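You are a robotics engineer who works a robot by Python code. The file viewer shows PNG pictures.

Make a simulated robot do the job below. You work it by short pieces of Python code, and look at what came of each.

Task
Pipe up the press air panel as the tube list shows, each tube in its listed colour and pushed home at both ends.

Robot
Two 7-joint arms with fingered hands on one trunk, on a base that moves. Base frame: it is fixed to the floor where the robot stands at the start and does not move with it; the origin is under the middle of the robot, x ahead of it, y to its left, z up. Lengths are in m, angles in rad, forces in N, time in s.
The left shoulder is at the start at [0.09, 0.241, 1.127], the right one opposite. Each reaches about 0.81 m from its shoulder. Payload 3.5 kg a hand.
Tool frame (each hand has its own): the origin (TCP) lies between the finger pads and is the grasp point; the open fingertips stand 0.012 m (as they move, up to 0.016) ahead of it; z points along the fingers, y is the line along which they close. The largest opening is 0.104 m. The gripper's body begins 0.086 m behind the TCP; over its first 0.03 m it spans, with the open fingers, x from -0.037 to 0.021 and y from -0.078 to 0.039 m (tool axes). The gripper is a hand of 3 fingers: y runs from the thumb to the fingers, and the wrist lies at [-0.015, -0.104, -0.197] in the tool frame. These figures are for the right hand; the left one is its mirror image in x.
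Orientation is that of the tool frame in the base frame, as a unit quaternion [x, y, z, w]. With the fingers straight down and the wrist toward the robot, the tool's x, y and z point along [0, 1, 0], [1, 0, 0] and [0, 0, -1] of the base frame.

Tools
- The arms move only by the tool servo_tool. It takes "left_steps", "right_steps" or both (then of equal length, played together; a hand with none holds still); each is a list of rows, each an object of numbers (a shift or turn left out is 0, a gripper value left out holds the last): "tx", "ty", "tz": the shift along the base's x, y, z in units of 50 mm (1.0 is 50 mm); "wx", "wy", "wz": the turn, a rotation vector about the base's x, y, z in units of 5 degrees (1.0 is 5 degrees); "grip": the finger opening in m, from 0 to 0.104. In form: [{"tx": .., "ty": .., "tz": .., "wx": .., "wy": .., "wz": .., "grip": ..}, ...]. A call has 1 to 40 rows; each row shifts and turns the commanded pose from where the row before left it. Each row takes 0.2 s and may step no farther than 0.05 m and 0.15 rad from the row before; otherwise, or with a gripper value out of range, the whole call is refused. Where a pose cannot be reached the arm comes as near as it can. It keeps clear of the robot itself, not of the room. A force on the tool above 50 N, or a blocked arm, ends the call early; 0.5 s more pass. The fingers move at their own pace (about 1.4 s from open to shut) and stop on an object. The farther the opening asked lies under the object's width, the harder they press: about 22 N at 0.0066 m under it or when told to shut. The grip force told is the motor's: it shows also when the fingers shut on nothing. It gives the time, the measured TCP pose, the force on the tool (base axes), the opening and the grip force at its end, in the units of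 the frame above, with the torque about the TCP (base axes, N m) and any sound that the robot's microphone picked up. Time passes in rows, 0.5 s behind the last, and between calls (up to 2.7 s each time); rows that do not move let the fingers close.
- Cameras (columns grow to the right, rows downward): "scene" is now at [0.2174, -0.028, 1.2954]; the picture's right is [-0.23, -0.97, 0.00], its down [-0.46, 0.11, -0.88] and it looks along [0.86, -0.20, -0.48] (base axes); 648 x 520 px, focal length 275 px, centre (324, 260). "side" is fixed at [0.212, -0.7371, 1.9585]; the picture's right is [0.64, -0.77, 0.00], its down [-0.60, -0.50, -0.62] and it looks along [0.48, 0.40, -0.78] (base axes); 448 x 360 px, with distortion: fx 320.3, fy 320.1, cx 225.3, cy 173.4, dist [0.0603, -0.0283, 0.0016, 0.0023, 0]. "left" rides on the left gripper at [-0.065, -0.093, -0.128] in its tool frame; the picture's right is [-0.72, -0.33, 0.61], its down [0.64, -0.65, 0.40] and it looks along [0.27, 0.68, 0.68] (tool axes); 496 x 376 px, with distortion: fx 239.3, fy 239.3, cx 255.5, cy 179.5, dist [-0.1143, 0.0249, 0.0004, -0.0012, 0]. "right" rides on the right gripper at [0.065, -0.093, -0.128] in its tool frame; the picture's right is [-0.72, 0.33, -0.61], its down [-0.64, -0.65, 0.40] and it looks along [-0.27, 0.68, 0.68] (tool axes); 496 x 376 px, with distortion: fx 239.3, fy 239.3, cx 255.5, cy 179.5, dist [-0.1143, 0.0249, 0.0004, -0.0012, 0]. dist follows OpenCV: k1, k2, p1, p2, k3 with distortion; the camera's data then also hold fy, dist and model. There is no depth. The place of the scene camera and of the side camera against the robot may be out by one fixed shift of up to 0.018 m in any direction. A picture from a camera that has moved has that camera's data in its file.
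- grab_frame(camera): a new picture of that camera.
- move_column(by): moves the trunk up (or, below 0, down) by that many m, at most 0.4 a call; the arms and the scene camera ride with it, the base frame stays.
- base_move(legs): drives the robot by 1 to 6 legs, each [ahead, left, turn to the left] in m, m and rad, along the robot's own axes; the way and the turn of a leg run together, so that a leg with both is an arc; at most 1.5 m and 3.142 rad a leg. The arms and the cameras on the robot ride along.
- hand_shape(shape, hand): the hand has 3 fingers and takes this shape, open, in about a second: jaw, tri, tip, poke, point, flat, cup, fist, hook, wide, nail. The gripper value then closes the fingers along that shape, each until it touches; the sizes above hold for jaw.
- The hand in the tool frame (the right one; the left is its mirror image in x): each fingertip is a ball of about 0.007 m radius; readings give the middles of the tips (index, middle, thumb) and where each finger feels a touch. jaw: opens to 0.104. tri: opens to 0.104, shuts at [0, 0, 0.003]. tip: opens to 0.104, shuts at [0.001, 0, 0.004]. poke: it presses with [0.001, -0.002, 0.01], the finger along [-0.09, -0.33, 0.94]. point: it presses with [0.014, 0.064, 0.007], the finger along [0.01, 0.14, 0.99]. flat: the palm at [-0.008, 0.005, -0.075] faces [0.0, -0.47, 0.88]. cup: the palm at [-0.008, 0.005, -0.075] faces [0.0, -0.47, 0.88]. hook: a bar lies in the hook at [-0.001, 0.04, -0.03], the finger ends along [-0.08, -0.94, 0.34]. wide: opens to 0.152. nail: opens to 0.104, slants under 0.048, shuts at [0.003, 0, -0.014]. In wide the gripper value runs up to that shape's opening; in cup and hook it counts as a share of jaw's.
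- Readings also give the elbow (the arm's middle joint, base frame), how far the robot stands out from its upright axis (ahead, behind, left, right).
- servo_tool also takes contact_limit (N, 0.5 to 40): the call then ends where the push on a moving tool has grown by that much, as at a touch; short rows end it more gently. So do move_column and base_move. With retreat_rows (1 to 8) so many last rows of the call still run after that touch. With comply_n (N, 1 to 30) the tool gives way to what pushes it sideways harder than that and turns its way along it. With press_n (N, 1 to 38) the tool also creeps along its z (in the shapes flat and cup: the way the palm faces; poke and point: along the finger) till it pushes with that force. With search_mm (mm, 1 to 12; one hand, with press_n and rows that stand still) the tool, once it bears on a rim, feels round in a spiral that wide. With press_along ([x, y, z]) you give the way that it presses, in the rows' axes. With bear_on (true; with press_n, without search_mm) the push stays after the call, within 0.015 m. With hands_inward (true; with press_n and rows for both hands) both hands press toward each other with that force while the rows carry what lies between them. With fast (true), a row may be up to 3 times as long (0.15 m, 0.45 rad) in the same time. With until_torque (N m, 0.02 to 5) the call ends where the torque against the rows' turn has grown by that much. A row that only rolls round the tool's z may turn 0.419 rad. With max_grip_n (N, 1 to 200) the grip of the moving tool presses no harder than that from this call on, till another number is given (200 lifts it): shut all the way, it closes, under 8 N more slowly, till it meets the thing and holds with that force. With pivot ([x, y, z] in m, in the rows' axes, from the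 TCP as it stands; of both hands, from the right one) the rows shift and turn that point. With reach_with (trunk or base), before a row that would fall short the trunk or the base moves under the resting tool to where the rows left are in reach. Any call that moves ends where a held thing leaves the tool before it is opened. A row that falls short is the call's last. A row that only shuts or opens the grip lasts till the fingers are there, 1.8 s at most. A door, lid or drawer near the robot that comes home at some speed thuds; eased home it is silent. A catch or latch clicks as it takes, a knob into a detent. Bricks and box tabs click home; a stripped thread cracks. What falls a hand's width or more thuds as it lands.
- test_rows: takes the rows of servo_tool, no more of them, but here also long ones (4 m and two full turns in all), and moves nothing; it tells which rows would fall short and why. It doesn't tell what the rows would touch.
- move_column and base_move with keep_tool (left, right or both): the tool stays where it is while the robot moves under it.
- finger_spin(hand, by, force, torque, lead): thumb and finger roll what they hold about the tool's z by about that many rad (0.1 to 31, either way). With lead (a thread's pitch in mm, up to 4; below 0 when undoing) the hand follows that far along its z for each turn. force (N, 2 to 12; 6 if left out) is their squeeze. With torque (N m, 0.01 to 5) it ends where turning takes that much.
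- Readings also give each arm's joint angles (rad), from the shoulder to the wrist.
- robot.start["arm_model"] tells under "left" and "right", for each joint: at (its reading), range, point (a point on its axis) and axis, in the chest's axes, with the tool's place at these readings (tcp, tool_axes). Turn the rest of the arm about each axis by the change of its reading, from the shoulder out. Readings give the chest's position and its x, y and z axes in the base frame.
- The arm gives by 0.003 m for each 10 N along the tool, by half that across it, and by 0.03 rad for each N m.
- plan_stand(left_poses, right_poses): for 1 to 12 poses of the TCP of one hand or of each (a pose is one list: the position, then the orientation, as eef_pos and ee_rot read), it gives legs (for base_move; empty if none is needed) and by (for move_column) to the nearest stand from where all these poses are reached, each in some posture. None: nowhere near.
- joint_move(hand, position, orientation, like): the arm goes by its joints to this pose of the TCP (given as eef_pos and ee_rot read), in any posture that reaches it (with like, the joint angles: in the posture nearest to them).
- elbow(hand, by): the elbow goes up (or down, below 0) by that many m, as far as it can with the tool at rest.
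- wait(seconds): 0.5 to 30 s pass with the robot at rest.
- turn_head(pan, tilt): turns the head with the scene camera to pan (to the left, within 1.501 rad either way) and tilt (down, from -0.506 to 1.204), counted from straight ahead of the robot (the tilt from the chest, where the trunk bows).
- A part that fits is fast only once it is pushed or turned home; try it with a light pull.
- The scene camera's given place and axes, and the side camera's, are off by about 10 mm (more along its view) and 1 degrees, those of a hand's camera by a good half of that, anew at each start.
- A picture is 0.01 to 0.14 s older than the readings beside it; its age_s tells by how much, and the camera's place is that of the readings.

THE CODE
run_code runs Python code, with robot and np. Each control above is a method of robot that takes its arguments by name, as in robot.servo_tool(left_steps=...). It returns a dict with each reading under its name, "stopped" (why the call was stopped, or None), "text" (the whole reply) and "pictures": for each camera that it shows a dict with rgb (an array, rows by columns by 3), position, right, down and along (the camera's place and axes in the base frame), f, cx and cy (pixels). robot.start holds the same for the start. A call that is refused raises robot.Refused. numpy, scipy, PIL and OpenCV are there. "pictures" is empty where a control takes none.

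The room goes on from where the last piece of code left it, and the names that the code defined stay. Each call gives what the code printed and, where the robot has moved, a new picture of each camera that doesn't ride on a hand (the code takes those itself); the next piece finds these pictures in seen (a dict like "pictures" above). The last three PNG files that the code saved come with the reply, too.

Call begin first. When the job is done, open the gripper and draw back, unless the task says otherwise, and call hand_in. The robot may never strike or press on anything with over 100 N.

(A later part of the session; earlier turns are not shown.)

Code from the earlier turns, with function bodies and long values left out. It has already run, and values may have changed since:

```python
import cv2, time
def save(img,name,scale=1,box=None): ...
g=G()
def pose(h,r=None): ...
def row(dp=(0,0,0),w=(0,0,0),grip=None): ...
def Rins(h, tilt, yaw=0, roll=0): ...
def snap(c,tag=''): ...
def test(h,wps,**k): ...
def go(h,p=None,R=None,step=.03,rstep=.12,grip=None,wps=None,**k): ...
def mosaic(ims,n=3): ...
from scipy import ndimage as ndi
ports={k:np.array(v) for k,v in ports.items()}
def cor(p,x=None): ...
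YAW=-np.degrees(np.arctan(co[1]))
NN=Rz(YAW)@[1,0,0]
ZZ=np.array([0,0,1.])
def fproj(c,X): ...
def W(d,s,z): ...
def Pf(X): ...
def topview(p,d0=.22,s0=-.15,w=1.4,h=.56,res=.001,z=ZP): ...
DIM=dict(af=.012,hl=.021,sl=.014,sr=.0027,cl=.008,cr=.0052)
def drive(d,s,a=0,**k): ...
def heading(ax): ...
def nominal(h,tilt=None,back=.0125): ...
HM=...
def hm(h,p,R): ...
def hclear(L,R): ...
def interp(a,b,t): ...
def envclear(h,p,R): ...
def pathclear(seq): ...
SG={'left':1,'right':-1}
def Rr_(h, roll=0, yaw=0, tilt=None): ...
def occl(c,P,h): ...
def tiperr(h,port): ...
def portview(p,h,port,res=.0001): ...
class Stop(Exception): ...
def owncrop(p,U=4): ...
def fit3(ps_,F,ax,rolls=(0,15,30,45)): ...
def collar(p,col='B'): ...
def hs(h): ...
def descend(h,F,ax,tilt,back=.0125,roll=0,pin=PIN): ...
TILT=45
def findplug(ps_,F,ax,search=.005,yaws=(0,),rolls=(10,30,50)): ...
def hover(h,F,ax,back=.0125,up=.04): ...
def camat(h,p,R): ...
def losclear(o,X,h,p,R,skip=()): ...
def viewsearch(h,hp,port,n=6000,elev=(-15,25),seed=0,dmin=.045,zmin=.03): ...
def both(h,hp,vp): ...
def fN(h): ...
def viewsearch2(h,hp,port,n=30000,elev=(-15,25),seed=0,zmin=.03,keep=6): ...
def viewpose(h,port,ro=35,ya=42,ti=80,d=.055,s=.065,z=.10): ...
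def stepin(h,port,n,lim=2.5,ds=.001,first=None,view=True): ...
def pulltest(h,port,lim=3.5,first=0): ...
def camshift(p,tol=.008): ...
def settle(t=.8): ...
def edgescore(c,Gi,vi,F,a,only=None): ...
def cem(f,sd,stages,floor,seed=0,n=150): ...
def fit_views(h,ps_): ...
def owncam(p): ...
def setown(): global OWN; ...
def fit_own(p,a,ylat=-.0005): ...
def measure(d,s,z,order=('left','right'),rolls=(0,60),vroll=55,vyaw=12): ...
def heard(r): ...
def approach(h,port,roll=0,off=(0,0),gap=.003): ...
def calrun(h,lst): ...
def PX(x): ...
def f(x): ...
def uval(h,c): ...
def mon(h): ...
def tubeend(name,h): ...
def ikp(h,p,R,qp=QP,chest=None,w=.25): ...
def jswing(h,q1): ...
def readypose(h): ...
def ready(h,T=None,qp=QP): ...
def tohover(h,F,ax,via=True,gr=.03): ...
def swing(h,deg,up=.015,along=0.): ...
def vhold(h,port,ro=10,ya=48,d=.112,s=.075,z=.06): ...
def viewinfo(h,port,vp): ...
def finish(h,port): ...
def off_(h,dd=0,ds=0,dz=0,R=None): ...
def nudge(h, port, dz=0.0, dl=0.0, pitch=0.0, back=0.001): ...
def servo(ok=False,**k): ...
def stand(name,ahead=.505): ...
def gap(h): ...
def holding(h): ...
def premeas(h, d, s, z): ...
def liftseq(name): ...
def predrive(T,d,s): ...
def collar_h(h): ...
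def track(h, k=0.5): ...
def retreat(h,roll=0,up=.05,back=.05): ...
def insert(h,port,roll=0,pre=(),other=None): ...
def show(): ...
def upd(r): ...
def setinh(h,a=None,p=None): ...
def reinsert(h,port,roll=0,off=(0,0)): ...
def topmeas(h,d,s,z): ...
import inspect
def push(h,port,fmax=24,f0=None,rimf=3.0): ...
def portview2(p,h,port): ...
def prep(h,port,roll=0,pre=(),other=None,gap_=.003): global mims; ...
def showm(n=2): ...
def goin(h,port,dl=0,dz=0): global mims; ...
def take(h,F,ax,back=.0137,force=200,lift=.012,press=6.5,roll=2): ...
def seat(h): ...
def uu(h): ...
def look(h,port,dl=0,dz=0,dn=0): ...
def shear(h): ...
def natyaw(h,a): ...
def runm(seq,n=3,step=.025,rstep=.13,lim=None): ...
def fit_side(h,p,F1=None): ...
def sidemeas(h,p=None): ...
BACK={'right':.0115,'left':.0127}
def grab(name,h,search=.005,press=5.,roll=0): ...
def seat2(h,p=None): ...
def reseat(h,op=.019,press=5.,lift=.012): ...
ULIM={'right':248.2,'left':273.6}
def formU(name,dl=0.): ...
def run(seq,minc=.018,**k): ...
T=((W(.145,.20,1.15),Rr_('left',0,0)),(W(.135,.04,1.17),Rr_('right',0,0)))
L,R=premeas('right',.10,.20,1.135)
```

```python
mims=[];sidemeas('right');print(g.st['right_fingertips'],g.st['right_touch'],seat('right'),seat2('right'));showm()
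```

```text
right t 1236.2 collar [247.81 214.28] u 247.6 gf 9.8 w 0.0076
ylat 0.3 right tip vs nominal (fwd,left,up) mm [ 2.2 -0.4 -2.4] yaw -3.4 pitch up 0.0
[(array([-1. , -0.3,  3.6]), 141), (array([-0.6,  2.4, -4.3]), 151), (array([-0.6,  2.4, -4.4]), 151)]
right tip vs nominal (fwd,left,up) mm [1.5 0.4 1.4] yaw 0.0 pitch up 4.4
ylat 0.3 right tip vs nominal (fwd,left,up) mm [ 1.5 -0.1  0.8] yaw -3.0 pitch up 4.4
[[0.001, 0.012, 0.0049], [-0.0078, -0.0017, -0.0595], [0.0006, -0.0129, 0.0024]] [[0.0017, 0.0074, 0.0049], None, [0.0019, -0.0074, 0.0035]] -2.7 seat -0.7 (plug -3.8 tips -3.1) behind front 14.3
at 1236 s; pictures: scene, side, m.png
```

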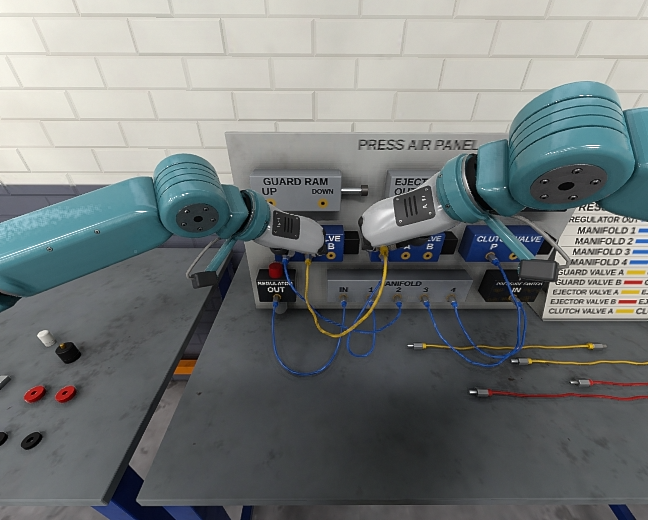

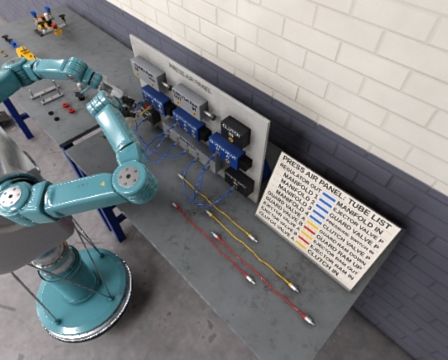

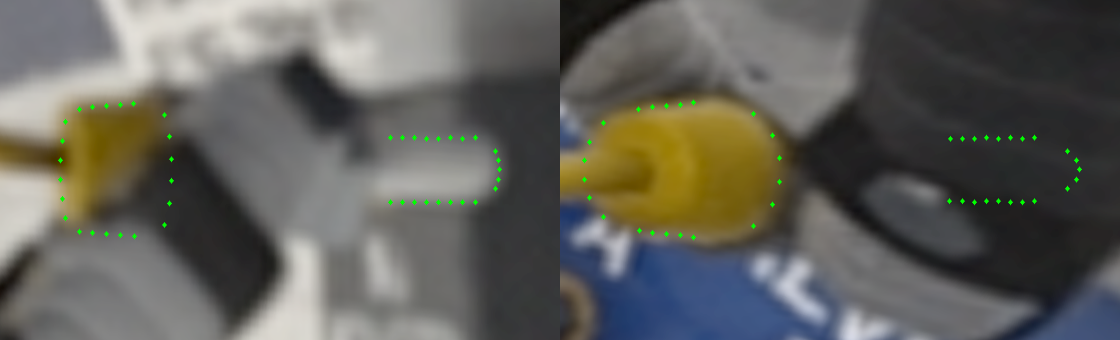

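```python
mims=[];ULIM['right']=246
runm([((W(.10,.25,1.24),Rr_('left',20,20,62)),(W(.10,.125,1.19),Rr_('right',-10,0)))],3)
prep('right','GDN',-10,other=viewpose('right','GDN'));print(shear('right'))
```

```text
r 247.6/0.4 | r 247.5/0.4 | r 247.4/0.4 | 
[[0.019 0.033 0.299 0.117]] every row is in reach
left  (4 rows)
   right t 1241.2 collar [248.46 212.23] u 247.3 gf 9.7 w 0.0083
ylat 0.4 right tip vs nominal (fwd,left,up) mm [-0.3  0.1  1.2] yaw -3.0 pitch up 4.4
approach err [-1.1 -1.4 -0.9] [0.4 0.9 0.5] [-0.1 -0.4]
F [-0.3  0.1 -0.4] (array([ 3.5,  1. , -0.1]), array([-0.1, -0.4]))
2.0
at 1245 s; pictures: scene, side, m.png
```

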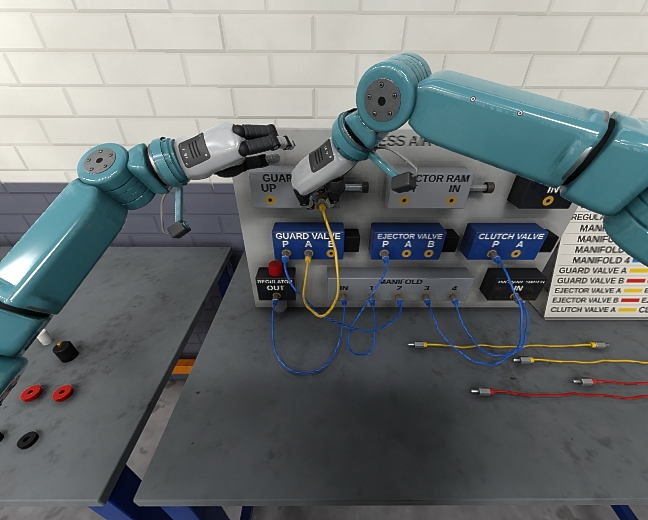

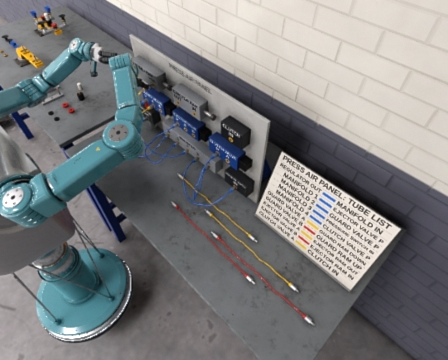

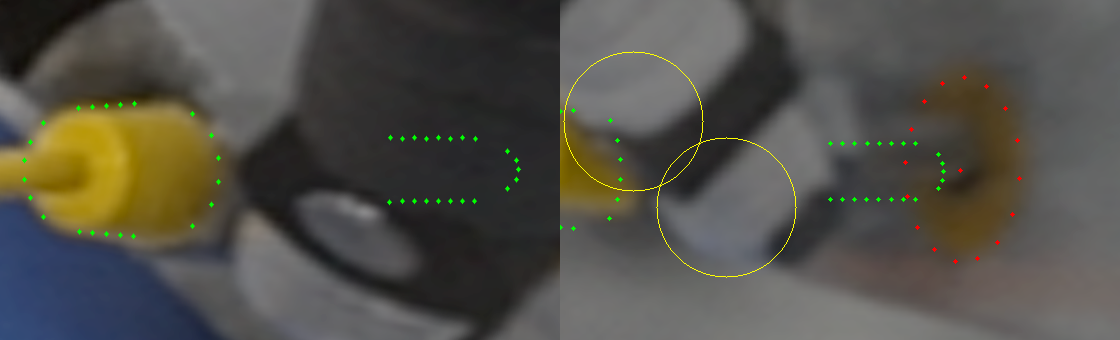

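```python
print(g.st['right_fingertips'],g.st['right_touch'],np.round(np.array(g.lat['right'][-8:])*1000,1))
mims=[];look('right','GDN',-.5,-1.9,0);look('right','GDN',0,0,1.);showm()
```

```text
[[0.0008, 0.0116, 0.0044], [-0.0078, -0.0017, -0.0595], [-0.0012, -0.0134, 0.0031]] [[0.0008, 0.0087, 0.0045], None, [0.0003, -0.0073, 0.0035]] [-0.1 -0.3 -0.3 -0.2 -0.3 -0.5 -0.7  0.1]
[-0.   0.1  0. ] (array([ 3.9,  1. , -1.8]), array([-0.3, -0.4]))
[-0.2 -0.1 -0.1] (array([ 3.3,  0.9, -1.5]), array([-0.1, -0.4]))
at 1247 s; pictures: scene, side, m.png
```

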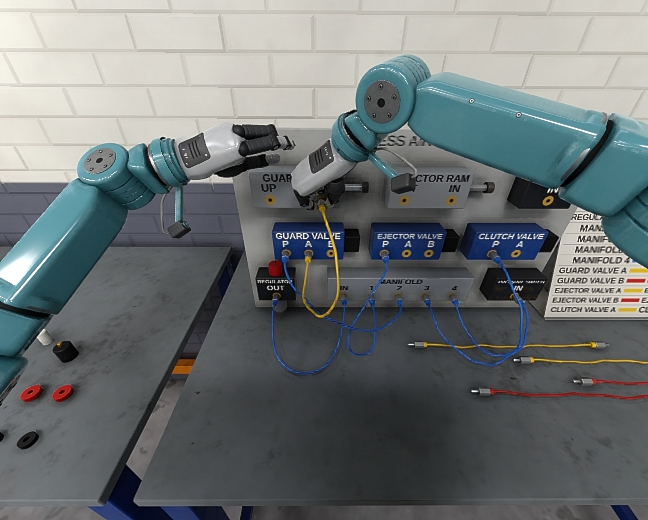

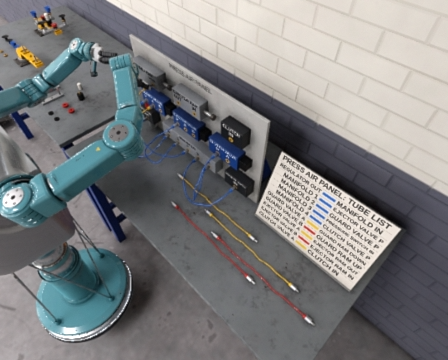

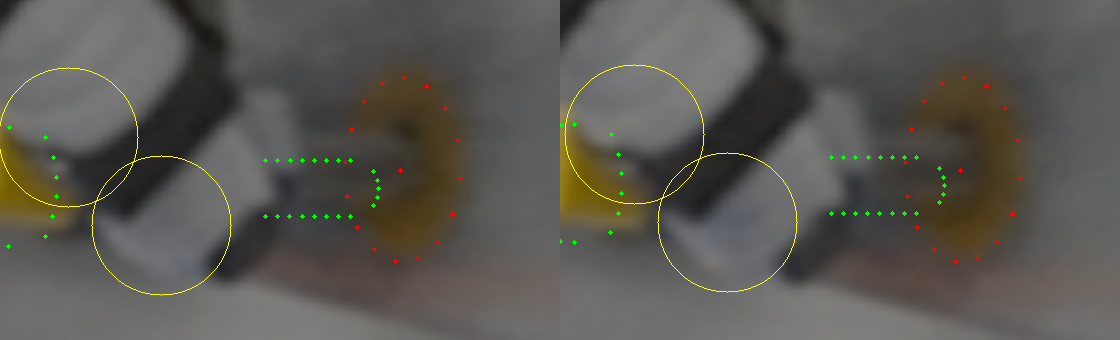

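```python
goin('right','GDN',-1.4,0.1);showm()
```

```text
[ 1.  -1.8 -1.1] [0.4 0.1 0. ] 10;  [ 0.5 -1.1 -0.4] [0.3 0.  0.4] 10;  [-0.7 -1.6 -2.1] [ 1.   0.  -0.1] 9;  [-2.1 -2.6 -1.2] [ 1.7 -0.7 -0. ] 12;  [-2.1 -2.1 -1.4] [ 2.2 -0.2  0.1] 23;  [-2.2 -1.3 -1.2] [ 3.1 -0.3 -0.4] 22;  [-2.4 -1.3 -1. ] [ 4.2  0.6 -0.7] 22;  [-4.4 -2.1 -0.4] [ 3.1  1.  -0.6] 22;  [-5.6 -0.8 -1.8] [ 4.7 -0.9 -0.2] 22;  [-7.7 -0.7 -1.6] [ 7.1 -0.3 -0. ] 22;  [-8.5 -1.2 -1.1] [10.  -0.1 -0.6] 22;  [-10.4  -0.8  -0.3] [10.5 -0.3 -0.7] 22;SOUND: heard: snap
  [-12.9  -1.4  -1.4] [ 9.6 -0.6 -0.2] 22;
snap
eased [-11.7  -0.6  -0.9] [ 1.5 -0.4  2. ]
pull [-11.1  -1.5  -1.6] [-1.4 -0.1  2.1]
pull [-10.7  -1.8  -1.9] [-2.5 -0.8  3.3]
pull [-10.6  -2.2  -2.3] [-4.1  0.2  2. ]
pull ok True
at 1266 s; pictures: scene, side, m.png
```

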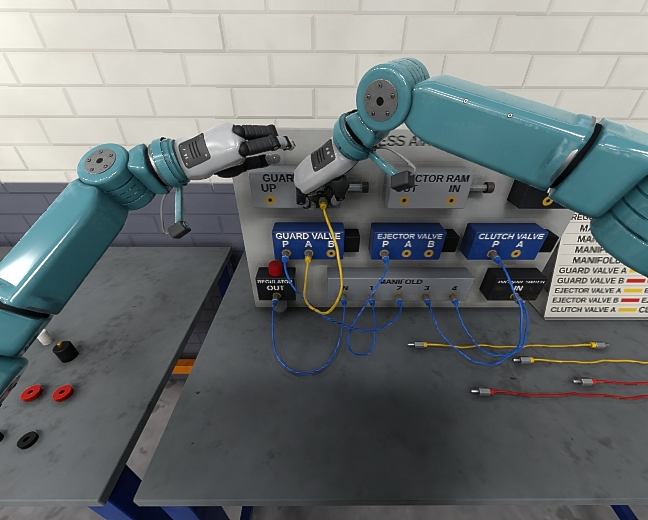

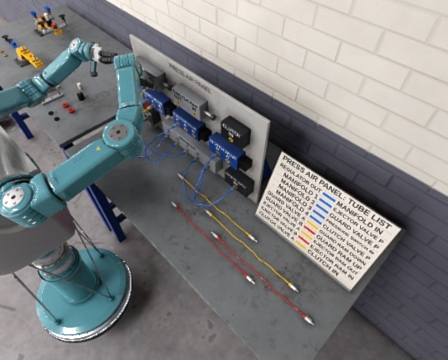

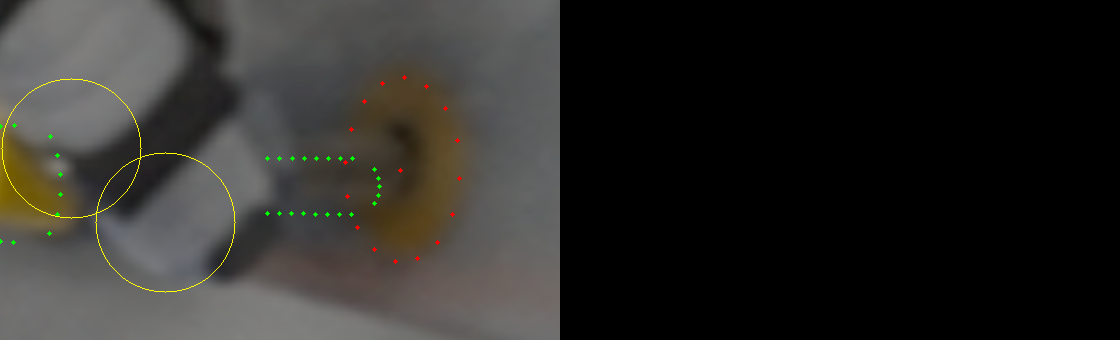

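```python
run([((W(.14,.30,1.28),Rr_('left',20,20,62)),None)],step=.025,rstep=.13)
retreat('right',-10)
run([((W(.20,.33,1.22),Rr_('left',0,0)),(W(.17,.03,1.24),Rr_('right',0,0)))],step=.035,rstep=.14)
run([(None,(W(.16,-.02,1.16),Rr_('right',0,0)))],step=.035,rstep=.14);settle(.5)
ps=snap('scene');pr=snap('right');pl=snap('left');save(ps['rgb'][120:420,200:560],'s.png',3);save(np.hstack([pl['rgb'],pr['rgb']]),'r.png',1.6)
g.v1=(ps,pr,pl)
```

```text
at 1276 s; pictures: scene, side, s.png, r.png
```

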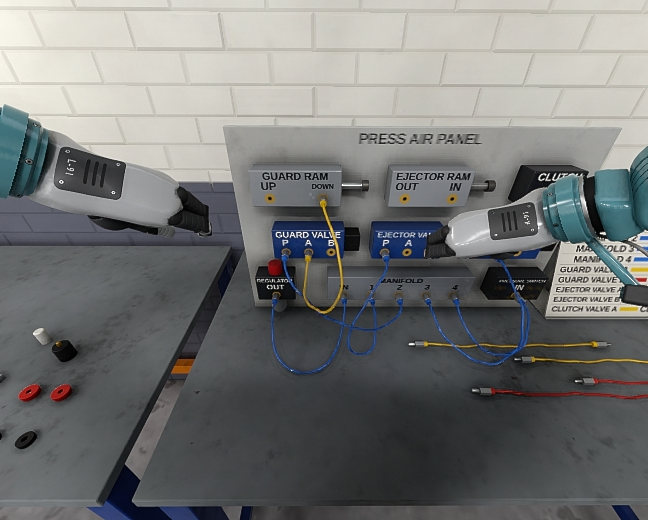

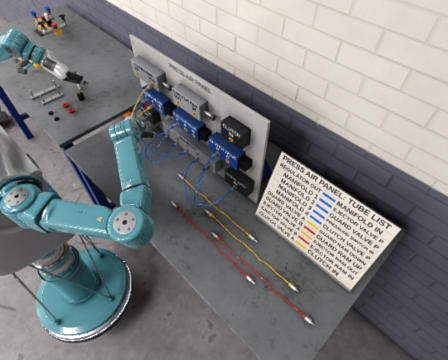

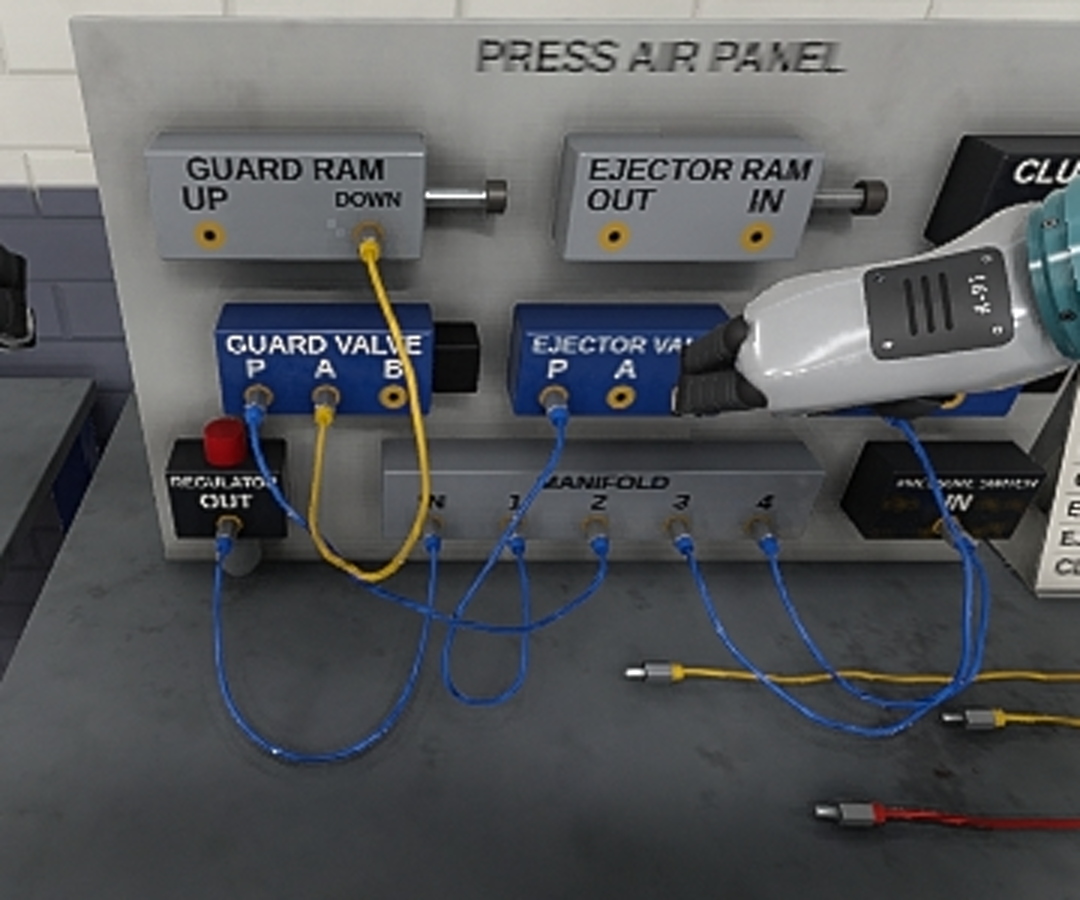

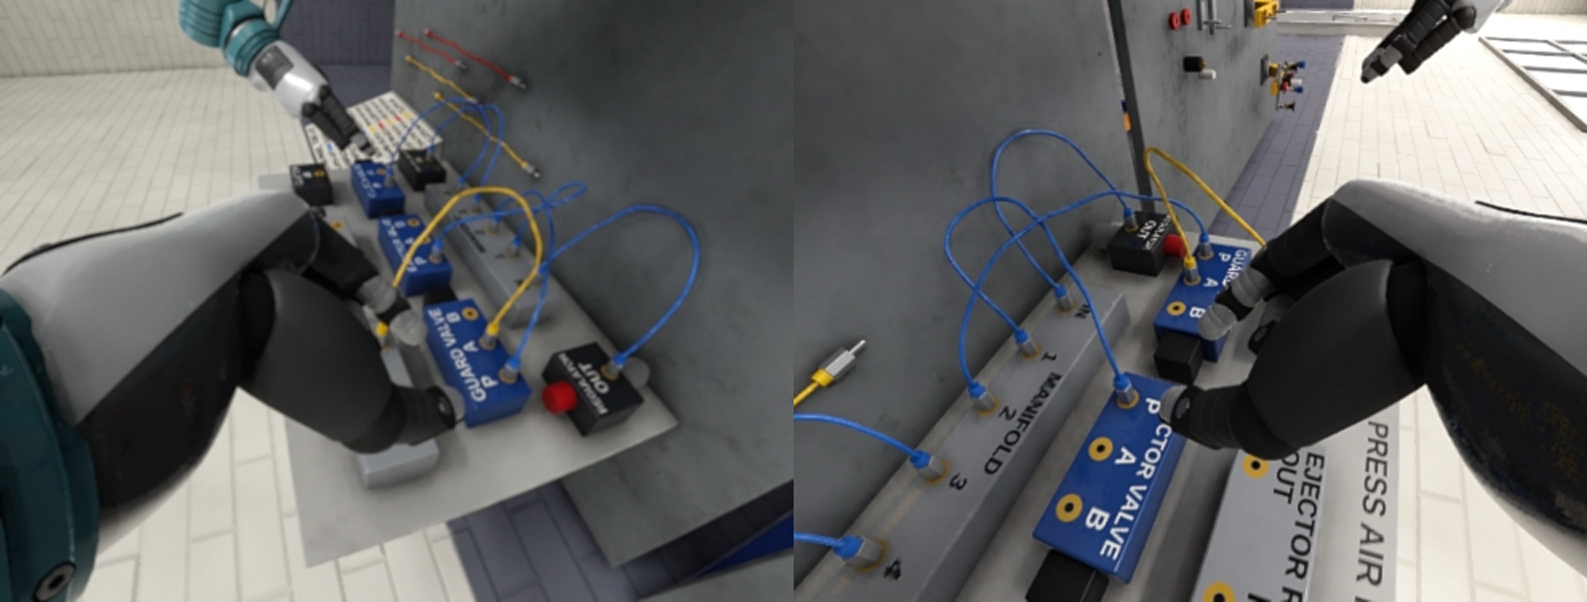

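```python
from scipy.interpolate import CubicSpline
from scipy.optimize import least_squares
def cmask(p,col):
    I=p['rgb'].astype(float);S_=I.sum(2)+30;R_,G_,B_=I[...,0],I[...,1],I[...,2]
    k={'B':(B_-R_)/S_>.17,'Y':((R_+G_)/2-B_)/S_>.15,'R':(R_-G_)/S_>.18}[col]
    if col=='Y':k&=(G_>.62*R_)
    m=k&~ndi.binary_dilation(ndi.binary_opening(k,np.ones((9,9))),iterations=2)
    return m
def loopfit(pa,pb,col,ps_,init=None,clip=12):
    A,B=ports[pa]-NN*.029,ports[pb]-NN*.029;t=np.linspace(0,1,60);K=np.linspace(0,1,7)
    if init is None:
        th=K[1:-1]*np.pi;dd=np.sqrt(max(.375**2-np.linalg.norm(A-B)**2,.01))*.42
        init=np.array([A+(B-A)*(1-np.cos(x))/2+(-NN*.88-ZZ*.42)*dd*np.sin(x)**.8 for x in th])
    cs=[cor(p) for p in ps_];D=[ndi.distance_transform_edt(~cmask(p,col)) for p in ps_]
    cur=lambda x:CubicSpline(K,np.vstack([A,x.reshape(-1,3),B]),bc_type='natural')(t)
    def f(x,cl):
        P=cur(x);r=[]
        for c,d in zip(cs,D):
            u=fproj(c,P);ok=(u[:,0]>0)&(u[:,0]<d.shape[1]-1)&(u[:,1]>0)&(u[:,1]<d.shape[0]-1)
            v=ndi.map_coordinates(d,[u[:,1],u[:,0]],order=1,mode='nearest');r.append(cl*np.tanh(v/cl)*ok)
        seg_=np.linalg.norm(np.diff(P,axis=0),axis=1);r.append((seg_-.375/59)*1500);r.append(np.diff(P,2,axis=0).ravel()*600)
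        return np.concatenate(r)
    x=init.ravel()
    for cl in(clip*2,clip,4):x=least_squares(f,x,args=(cl,),x_scale=.01,diff_step=1e-4,max_nfev=40).x
    return cur(x)
def drawloops(p,Ls):
    im=p['rgb'].copy();c=cor(p)
    for P in Ls:
        for u in fproj(c,P[::2]):cv2.circle(im,(int(round(u[0])),int(round(u[1]))),1,(0,255,0),-1)
    return im
LOOPS={}
for a_,b_,c_ in[('GA','GDN','Y'),('M1','EP','B'),('M2','GP','B'),('M4','CP','B'),('M3','PS','B')]:
    LOOPS[a_]=loopfit(a_,b_,c_,g.v1);print(a_,(np.array([Pf(x) for x in LOOPS[a_][::7]])*1000).round().astype(int).tolist())
save(np.hstack([drawloops(g.v1[0],LOOPS.values())[100:476,150:600],drawloops(g.v1[2],LOOPS.values()),drawloops(g.v1[1],LOOPS.values())]),'m.png',1.3)
```

```text
GA [[29, 193, 1063], [70, 197, 1050], [111, 195, 1038], [148, 179, 1039], [170, 150, 1064], [160, 135, 1100], [129, 136, 1133], [93, 147, 1157], [49, 159, 1176]]
M1 [[29, 48, 943], [65, 46, 921], [104, 53, 903], [139, 67, 912], [157, 70, 957], [157, 44, 1004], [131, 30, 1034], [88, 44, 1048], [46, 38, 1058]]
M2 [[29, -17, 943], [67, 2, 940], [95, 34, 938], [112, 74, 946], [123, 108, 971], [120, 146, 987], [106, 186, 1007], [83, 217, 1038], [47, 236, 1057]]
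M4 [[29, -147, 943], [48, -161, 908], [82, -177, 885], [119, -200, 885], [139, -226, 913], [137, -235, 954], [114, -230, 993], [77, -221, 1022], [43, -207, 1050]]
M3 [[29, -82, 943], [71, -89, 925], [110, -107, 909], [134, -139, 891], [137, -179, 874], [131, -222, 874], [116, -261, 888], [87, -287, 910], [47, -296, 933]]
at 1276 s; pictures: m.png
```

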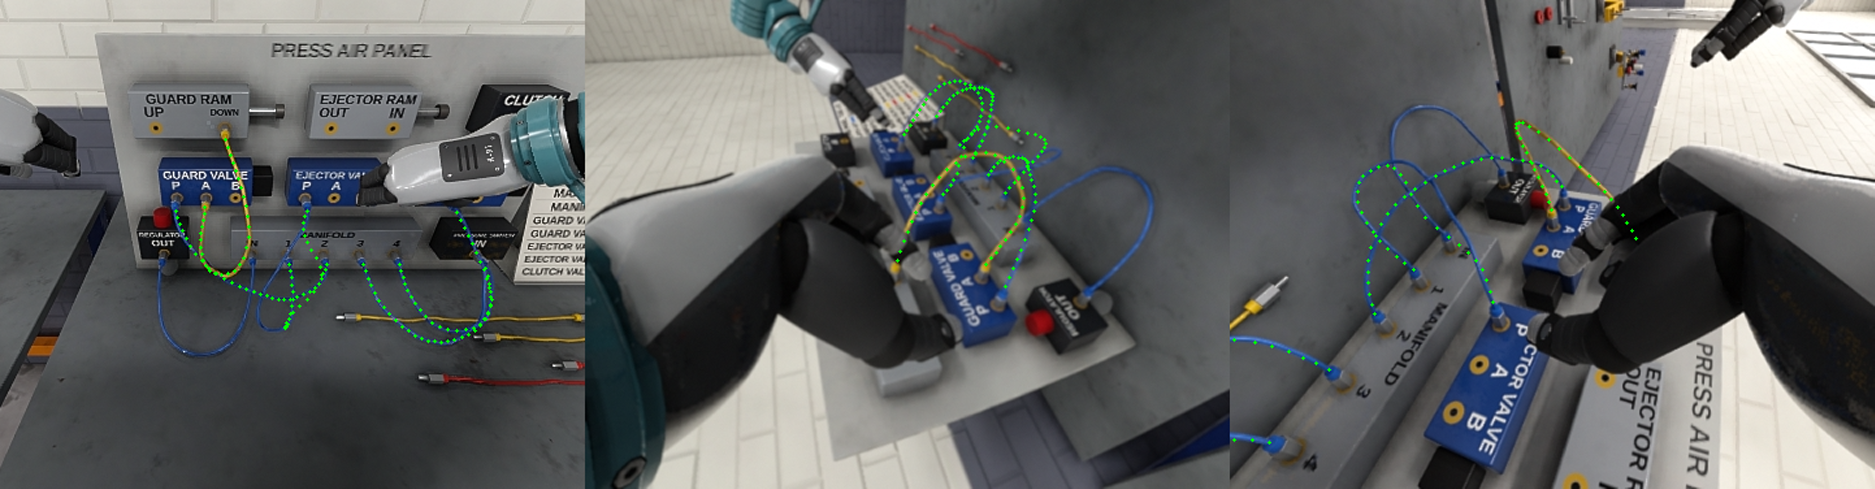

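```python
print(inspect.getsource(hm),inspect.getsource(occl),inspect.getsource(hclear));print((HM*1000).round().astype(int).tolist())
def plugpts(port): return np.array([ports[port]-NN*d for d in(.005,.012,.02,.027)])
def loopclear(h,T,keys=None,det=False):
    A=hm(h,*T);o={}
    for k in keys or LOOPS:
        D=np.linalg.norm(A[:,None]-LOOPS[k][None],axis=2)-HM[:,3:4]-.002;o[k]=round(float(D.min())*1000)
    pl=[(np.linalg.norm(A[:,None]-plugpts(p)[None],axis=2)-HM[:,3:4]-.009).min() for p in g.done]
    o['plug']=round(float(min(pl))*1000);return o
INH0={h:(nominal(h)[0]+nominal(h)[1]*.002,nominal(h)[1],nominal(h)[2]) for h in SG}
def nompose(h,port,gap,roll):
    F,a,u=INH0[h];R=Rr_(h,roll);return ports[port]-NN*gap-R@(F+a*DIM['sl']),R
print(list(g.done))
for ro in(0,20,30,40,50,60,75,90):
    print(ro,[loopclear('right',nompose('right','GB',gp,ro),['GA','M1','M2']) for gp in(.01,-.013)],np.round(envclear('right',*nompose('right','GB',-.013,ro)),3))
```

```text
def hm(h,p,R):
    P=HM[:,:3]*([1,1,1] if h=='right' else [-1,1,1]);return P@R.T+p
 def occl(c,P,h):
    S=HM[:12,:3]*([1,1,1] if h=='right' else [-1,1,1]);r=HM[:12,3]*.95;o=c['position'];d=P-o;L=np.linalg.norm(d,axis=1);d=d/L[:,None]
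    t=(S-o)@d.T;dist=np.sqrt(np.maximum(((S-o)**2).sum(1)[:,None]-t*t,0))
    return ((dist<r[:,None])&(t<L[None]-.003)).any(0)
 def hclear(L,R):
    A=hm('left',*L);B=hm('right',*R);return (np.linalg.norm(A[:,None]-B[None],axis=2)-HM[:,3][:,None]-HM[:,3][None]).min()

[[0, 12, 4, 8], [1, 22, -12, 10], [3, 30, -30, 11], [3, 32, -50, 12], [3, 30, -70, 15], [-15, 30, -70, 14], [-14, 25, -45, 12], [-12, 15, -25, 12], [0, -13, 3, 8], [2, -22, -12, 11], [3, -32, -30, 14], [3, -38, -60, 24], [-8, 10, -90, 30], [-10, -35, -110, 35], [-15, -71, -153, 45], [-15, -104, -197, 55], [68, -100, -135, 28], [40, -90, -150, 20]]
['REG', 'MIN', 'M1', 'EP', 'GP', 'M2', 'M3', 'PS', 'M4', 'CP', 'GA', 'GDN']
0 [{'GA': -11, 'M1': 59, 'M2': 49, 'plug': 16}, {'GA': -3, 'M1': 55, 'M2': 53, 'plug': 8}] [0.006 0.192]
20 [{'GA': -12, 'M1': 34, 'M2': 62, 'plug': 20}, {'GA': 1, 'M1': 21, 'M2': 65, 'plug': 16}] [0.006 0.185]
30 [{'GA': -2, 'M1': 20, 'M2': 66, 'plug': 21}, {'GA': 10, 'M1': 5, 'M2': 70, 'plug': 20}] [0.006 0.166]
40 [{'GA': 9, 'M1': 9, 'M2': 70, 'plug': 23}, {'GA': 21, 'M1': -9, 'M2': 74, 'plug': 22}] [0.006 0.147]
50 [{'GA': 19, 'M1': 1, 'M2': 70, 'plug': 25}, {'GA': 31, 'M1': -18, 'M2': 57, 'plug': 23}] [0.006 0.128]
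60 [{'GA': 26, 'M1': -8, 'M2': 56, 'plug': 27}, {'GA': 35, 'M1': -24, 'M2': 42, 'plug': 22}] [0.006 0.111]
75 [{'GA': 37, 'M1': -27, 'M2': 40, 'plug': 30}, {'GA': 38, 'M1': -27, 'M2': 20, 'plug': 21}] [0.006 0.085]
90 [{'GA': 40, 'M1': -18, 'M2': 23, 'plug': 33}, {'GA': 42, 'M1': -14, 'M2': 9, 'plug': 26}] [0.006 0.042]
at 1276 s; pictures: none, as the robot has not moved
```

```python
run([((W(.23,.30,1.2),Rr_('left',0,0)),(W(.23,.0,1.2),Rr_('right',0,0)))],step=.035,rstep=.14)
COL='R';ims=[];fims=[]
stand('R2');ready('left');ready('right');settle(.5)
ps=snap('scene');g.v2=(ps,snap('left'),snap('right'));save(topview(ps,.18,-.40,.9,.26,.0006),'t.png')
for a_,b_ in[('M4','CP'),('M3','PS')]:
    LOOPS[a_]=loopfit(a_,b_,'B',g.v2+g.v1[:2],init=LOOPS[a_][[10,20,30,39,49]]);print(a_,(np.array([Pf(x) for x in LOOPS[a_][::7]])*1000).round().astype(int).tolist())
save(np.hstack([drawloops(g.v2[0],LOOPS.values())[100:476,0:450],drawloops(g.v2[1],LOOPS.values()),drawloops(g.v2[2],LOOPS.values())]),'m.png',1.3)
F,ax=tubeend('R2','left');print(loopclear('left',hover('left',F,ax,up=0),['M3','M4']),loopclear('left',hover('left',F,ax),['M3','M4']))
```

```text
base [ 0.7085 -0.3584  0.2461]
left [ 1.45  1.29 -1.33  2.32  0.92 -0.83 -0.25] 0.0 [0.2037 0.1962 0.2086 1.2058]
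[1.403, 1.302, -1.269, 2.33, 0.934, -0.841, -0.267]
right [ 1.46  1.32 -1.33  2.34  0.92 -0.83 -0.25] 0.0 [0.2037 0.1962 0.3124 1.2062]
[1.428, 1.326, -1.3, 2.337, 0.932, -0.827, -0.262]
M4 [[29, -147, 943], [52, -158, 909], [86, -173, 886], [124, -193, 888], [146, -214, 919], [143, -220, 961], [122, -216, 1002], [89, -209, 1035], [48, -203, 1056]]
M3 [[29, -82, 943], [72, -87, 929], [106, -105, 908], [129, -139, 888], [142, -179, 880], [135, -222, 882], [114, -260, 897], [86, -286, 920], [47, -296, 937]]
{'M3': 15, 'M4': 7, 'plug': 126} {'M3': 41, 'M4': 10, 'plug': 125}
at 1284 s; pictures: scene, side, t.png, m.png
```

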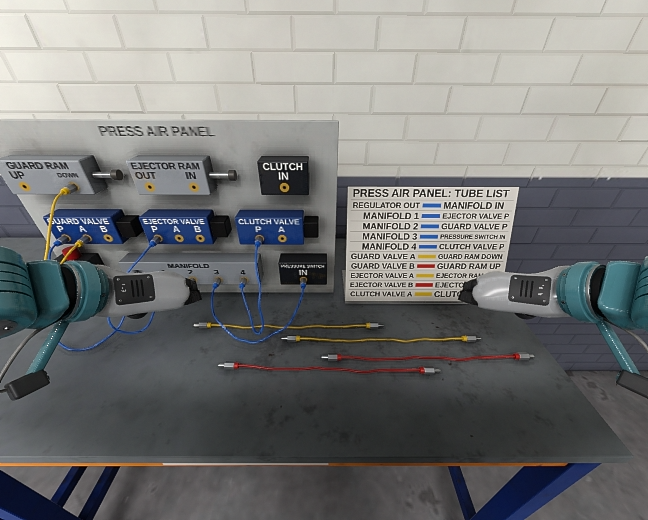

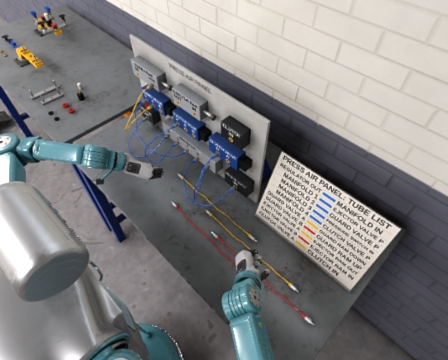

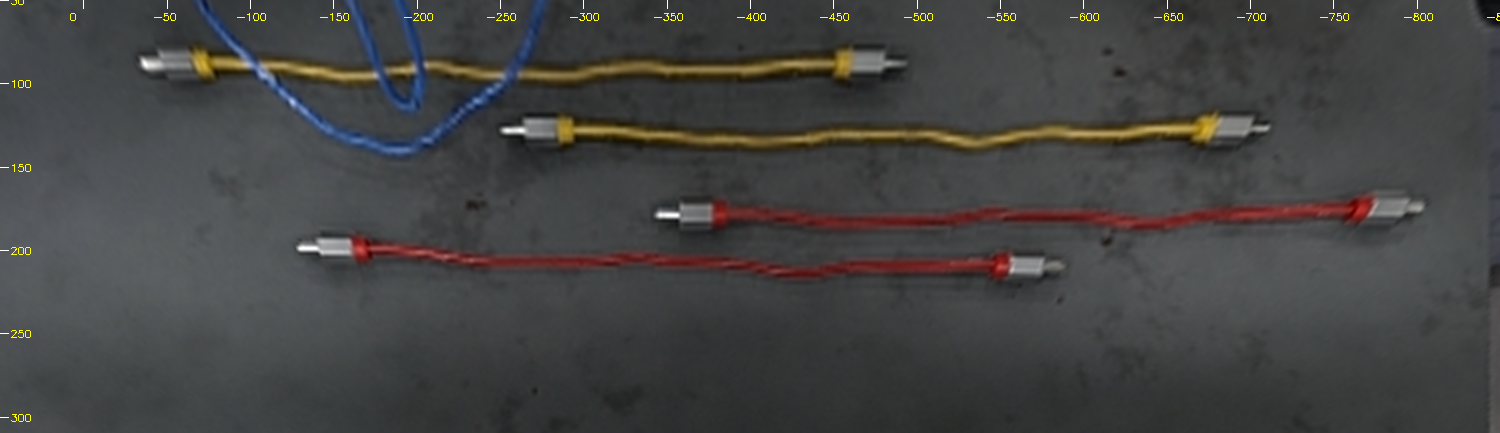

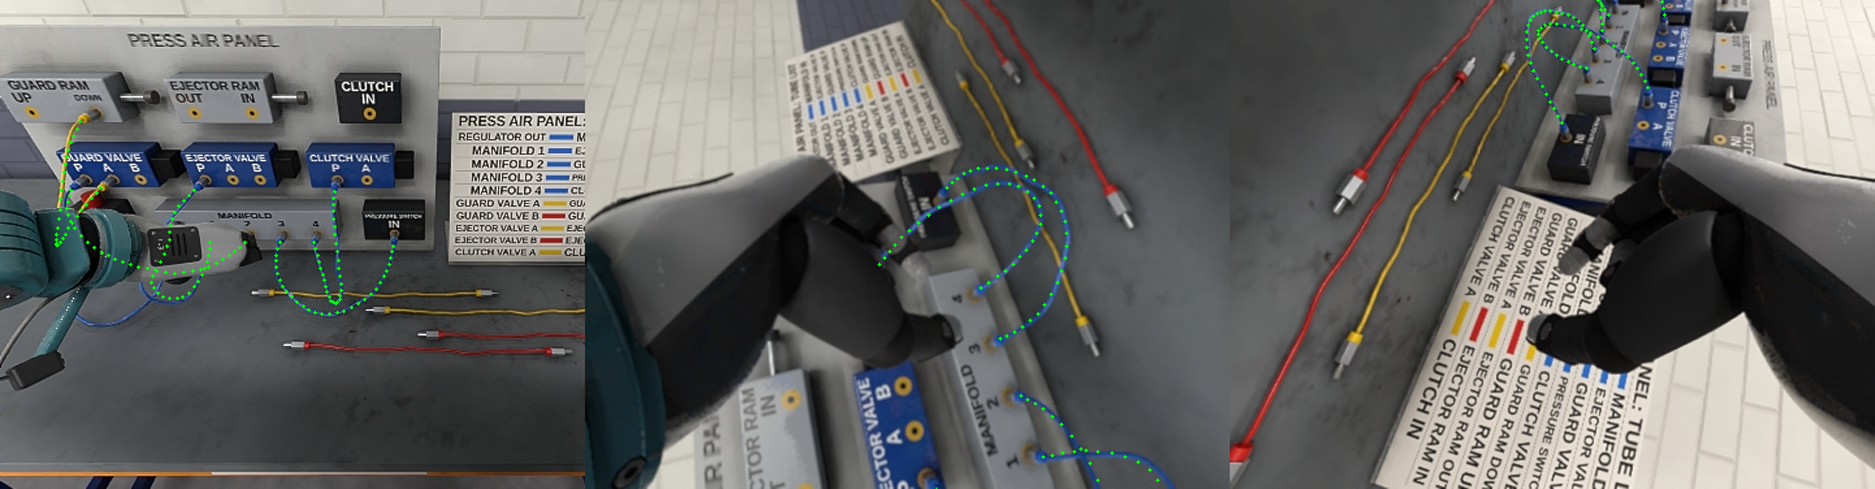

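```python
def pathloop(h,wps,keys=None):
    T0=pose(h);o=[]
    for T in wps:
        o.append(min(min(loopclear(h,interp(T0,T,t),keys).values()) for t in np.linspace(0,1,12)));T0=T
    return o
def tohover(h,F,ax,via=True,gr=.03,vd=-.02):
    hp=hover(h,F,ax);d,s,_=Pf(F);wps=[hp]
    if via:wps=[(W(d+vd,s+.01*SG[h],.98),Rins(h,TILT,YAW+(heading(ax)-YAW)*.6)),hp]
    t=test(h,wps+[(hp[0]-ZZ*.04,hp[1])],step=.06,rstep=.25)['text']
    if not t.startswith('every'): raise Stop(t)
    pc=pathclear([both(h,w,None) for w in wps]);pl=pathloop(h,wps)
    if pc[:,0].min()<.02 or pc[:,1].min()<.012 or min(pl)<2: raise Stop(str(pc)+str(pl))
    go(h,wps=wps,step=.035,rstep=.14,grip=gr);settle(.5)
def grab(name,h,search=.005,press=5.,roll=0,gr=.03,vd=-.02):
    ps=snap('scene');F,ax=tubeend(name,h)
    tohover(h,F,ax,gr=gr,vd=vd);ph=snap(h);F,ax,im=findplug([ph,ps],F,ax,search);fims.append(im)
    F2,_,_=findplug([ps],F,ax,0.,rolls=(30,))
    if np.linalg.norm(F2-F)<.0045:F=F+(F2-F)*.4
    g.Fpick=(F,ax);take(h,F,ax,back=BACK[h],press=press,roll=roll);settle(.5);print('shear',shear(h),uu(h),seat2(h))
grab('R2','right',gr=.024)
save(mosaic(fims,1),'f.png');save(mosaic(ims,4),'o.png')
```

```text
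plug [array([ 0.2085, -0.5752]), array([ 0.2078, -0.5751])] yaw -91.7 roll 36 e 9.1
plug [array([ 0.2076, -0.575 ])] yaw -90.8 roll 36 e 9.8
touch at [-0.5 -0.5 -2. ] True [[0.0031, 0.0197, 0.0121], None, [0.0035, -0.0238, 0.0122]]
pressed [ 0.5 -0.2  4.3] [[0.003, 0.0215, 0.0129], None, [0.0032, -0.0228, 0.012]] [[0.0004, 0.0188, 0.003], [-0.0084, -0.0036, -0.0464], [-0.0002, -0.0198, 0.0031]]
[-0.7 -0.4  5.3] [[0.0023, 0.0092, 0.0056], None, [-0.0002, -0.0084, 0.0028]] [[0.0019, 0.0113, 0.0043], [-0.0089, -0.0032, -0.0513], [-0.0002, -0.013, 0.0016]]
   right t 1293.3 collar [248.99 214.25] u 248.8 gf 21.8 w 0.0098
   right t 1294.5 collar [248.34 214.93] u 248.5 gf 10.1 w 0.0094
[[0.0013, 0.007, 0.0036], None, [0.0006, -0.0094, 0.0026]] [[0.0008, 0.0107, 0.0036], [-0.0095, -0.0018, -0.0586], [0.0004, -0.0145, 0.0031]]
shear 0.4 (248.5, array([248.28, 214.97])) seat 0.2 (plug -2.6 tips -2.8) behind front 13.5
at 1295 s; pictures: scene, side, f.png, o.png
```

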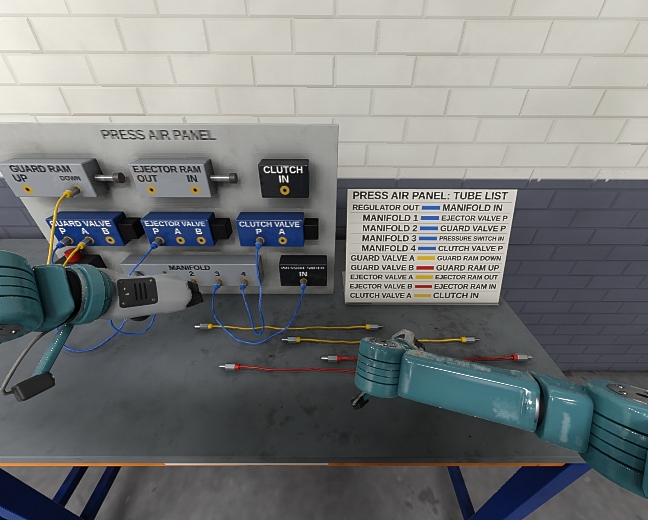

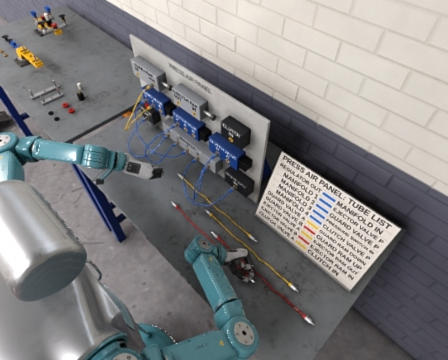

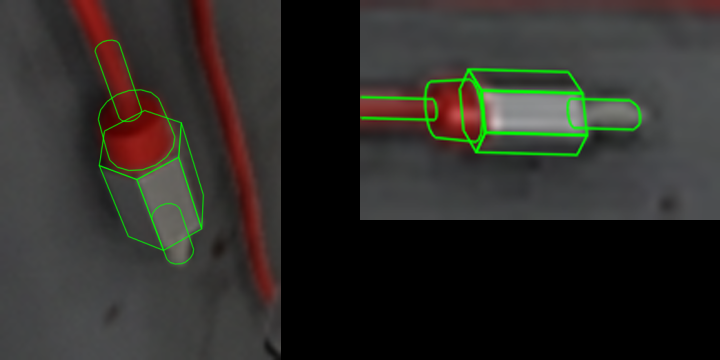

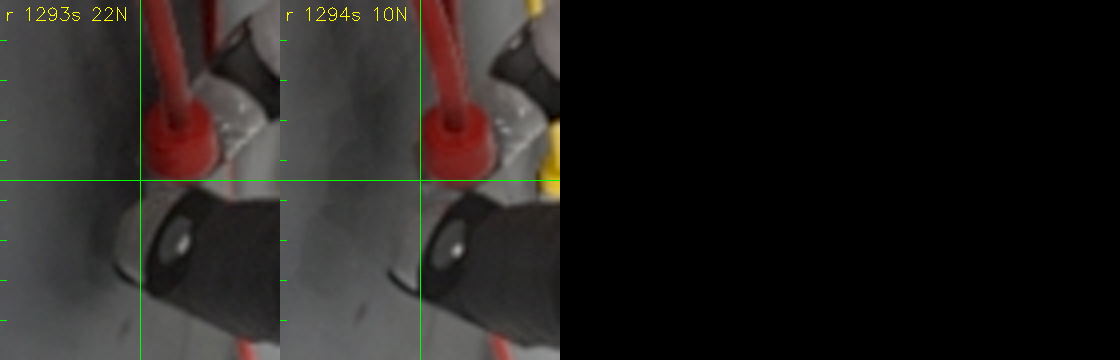

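```python
ims=[];fims=[]
u0=uu('right')[0];ULIM={'right':u0-2,'left':276}
swing('right',10,up=.012);print(uu('right'),shear('right'))
swing('right',30,up=.005);print(uu('right'),shear('right'))
settle(.5);print(seat2('right'))
if uu('right')[0]<u0-1.6: raise Stop('right creeps')
grab('R2','left',.0075,vd=.015);print(uu('right'))
save(mosaic(fims,1),'f.png');save(mosaic(ims,4),'o.png')
```

```text
(248.6, array([248.32, 215.09])) 0.4
(248.0, array([247.93, 214.83])) 0.4
seat 0.6 (plug -2.2 tips -2.8) behind front 12.5
plug [array([ 0.1961, -0.1425]), array([ 0.196 , -0.1446])] yaw 88.9 roll -21 e 14.0
plug [array([ 0.1962, -0.1448])] yaw 89.1 roll 41 e 19.0
touch at [ 1.2 -0.2 -2. ] True [[-0.0032, 0.0242, 0.0124], None, [-0.0031, -0.0272, 0.0116]]
pressed [0.1 0.2 4.3] [[-0.0025, 0.0235, 0.0118], None, [-0.0038, -0.0272, 0.0121]] [[-0.0004, 0.0221, 0.0037], [0.0085, -0.0037, -0.0473], [0.0009, -0.0227, 0.0025]]
[-0.8  0.3  6.3] [[-0.0075, 0.0084, 0.006], None, [0.0009, -0.0081, 0.0028]] [[-0.0082, 0.0091, 0.0046], [0.0087, -0.0037, -0.0493], [0.0039, -0.0117, 0.0023]]
   left t 1307.2 collar [270.74 222.89] u 268.8 gf 22.1 w 0.0083
   left t 1308.8 collar [270.02 225.64] u 266.7 gf 10.3 w 0.0072
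[[-0.0012, 0.0047, 0.0028], None, [0.0039, -0.01, 0.0027]] [[-0.0017, 0.009, 0.0038], [0.0093, -0.0023, -0.0586], [0.006, -0.0154, 0.0035]]
shear 8.9 (265.6, array([269.  , 225.89])) seat 0.2 (plug -1.2 tips -1.4) behind front 17.4
(246.3, array([247.25, 212.68]))
at 1309 s; pictures: scene, side, f.png, o.png
```

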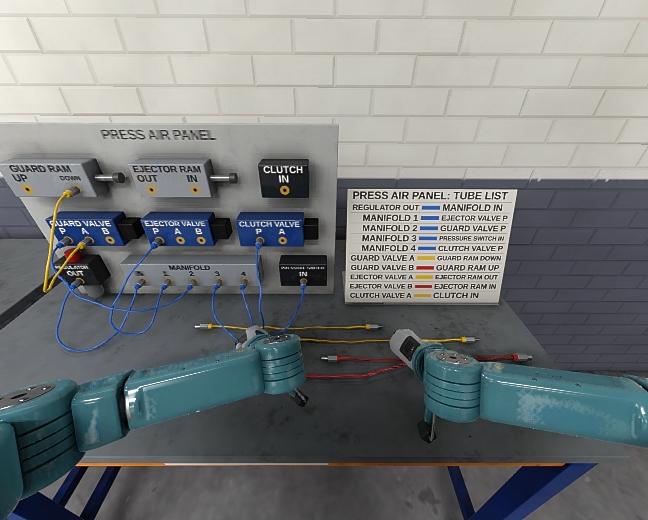

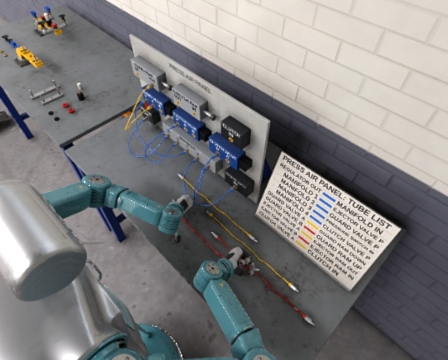

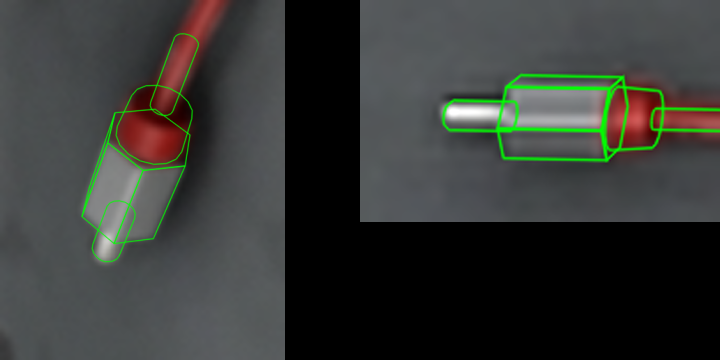

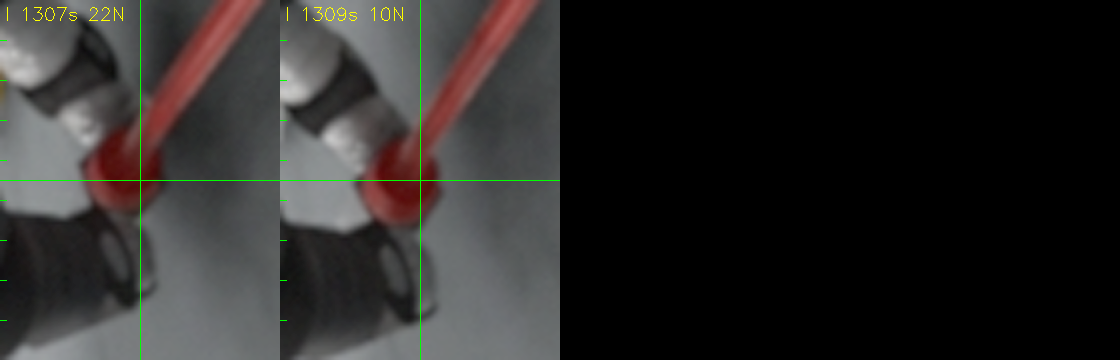

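```python
print(seat2('right'),g.st['right_fingertips'],fN('right'))
h='left'
r=servo(**{h+'_steps':[row([0,0,-.002])]*14},contact_limit=2);print(bool(r['stopped']),Pf(pose(h)[0]))
servo(left_steps=[row(grip=.03),row()]);print(uu('right'),seat2('right'))
servo(left_steps=[row([0,0,.01])]*4);settle(.5)
F,ax=g.Fpick;ph=snap('left');F,ax,im=findplug([ph],F,ax,.0075,yaws=(-12,-6,0,6));save(im,'f.png');print(uu('right'))
```

```text
seat 0.2 (plug -3.2 tips -3.5) behind front 11.9 [[0.0, 0.0112, 0.0048], [-0.0095, -0.0018, -0.0586], [0.0021, -0.0143, 0.0029]] [-0.1  0.2 -0. ]
True [ 0.1945 -0.1574  0.8737]
(248.0, array([248.33, 213.99])) seat 1.0 (plug -2.2 tips -3.2) behind front 11.6
plug [array([ 0.2017, -0.1497])] yaw 82.5 roll 28 e 14.2
(249.0, array([247.99, 216.56]))
at 1314 s; pictures: scene, side, f.png
```

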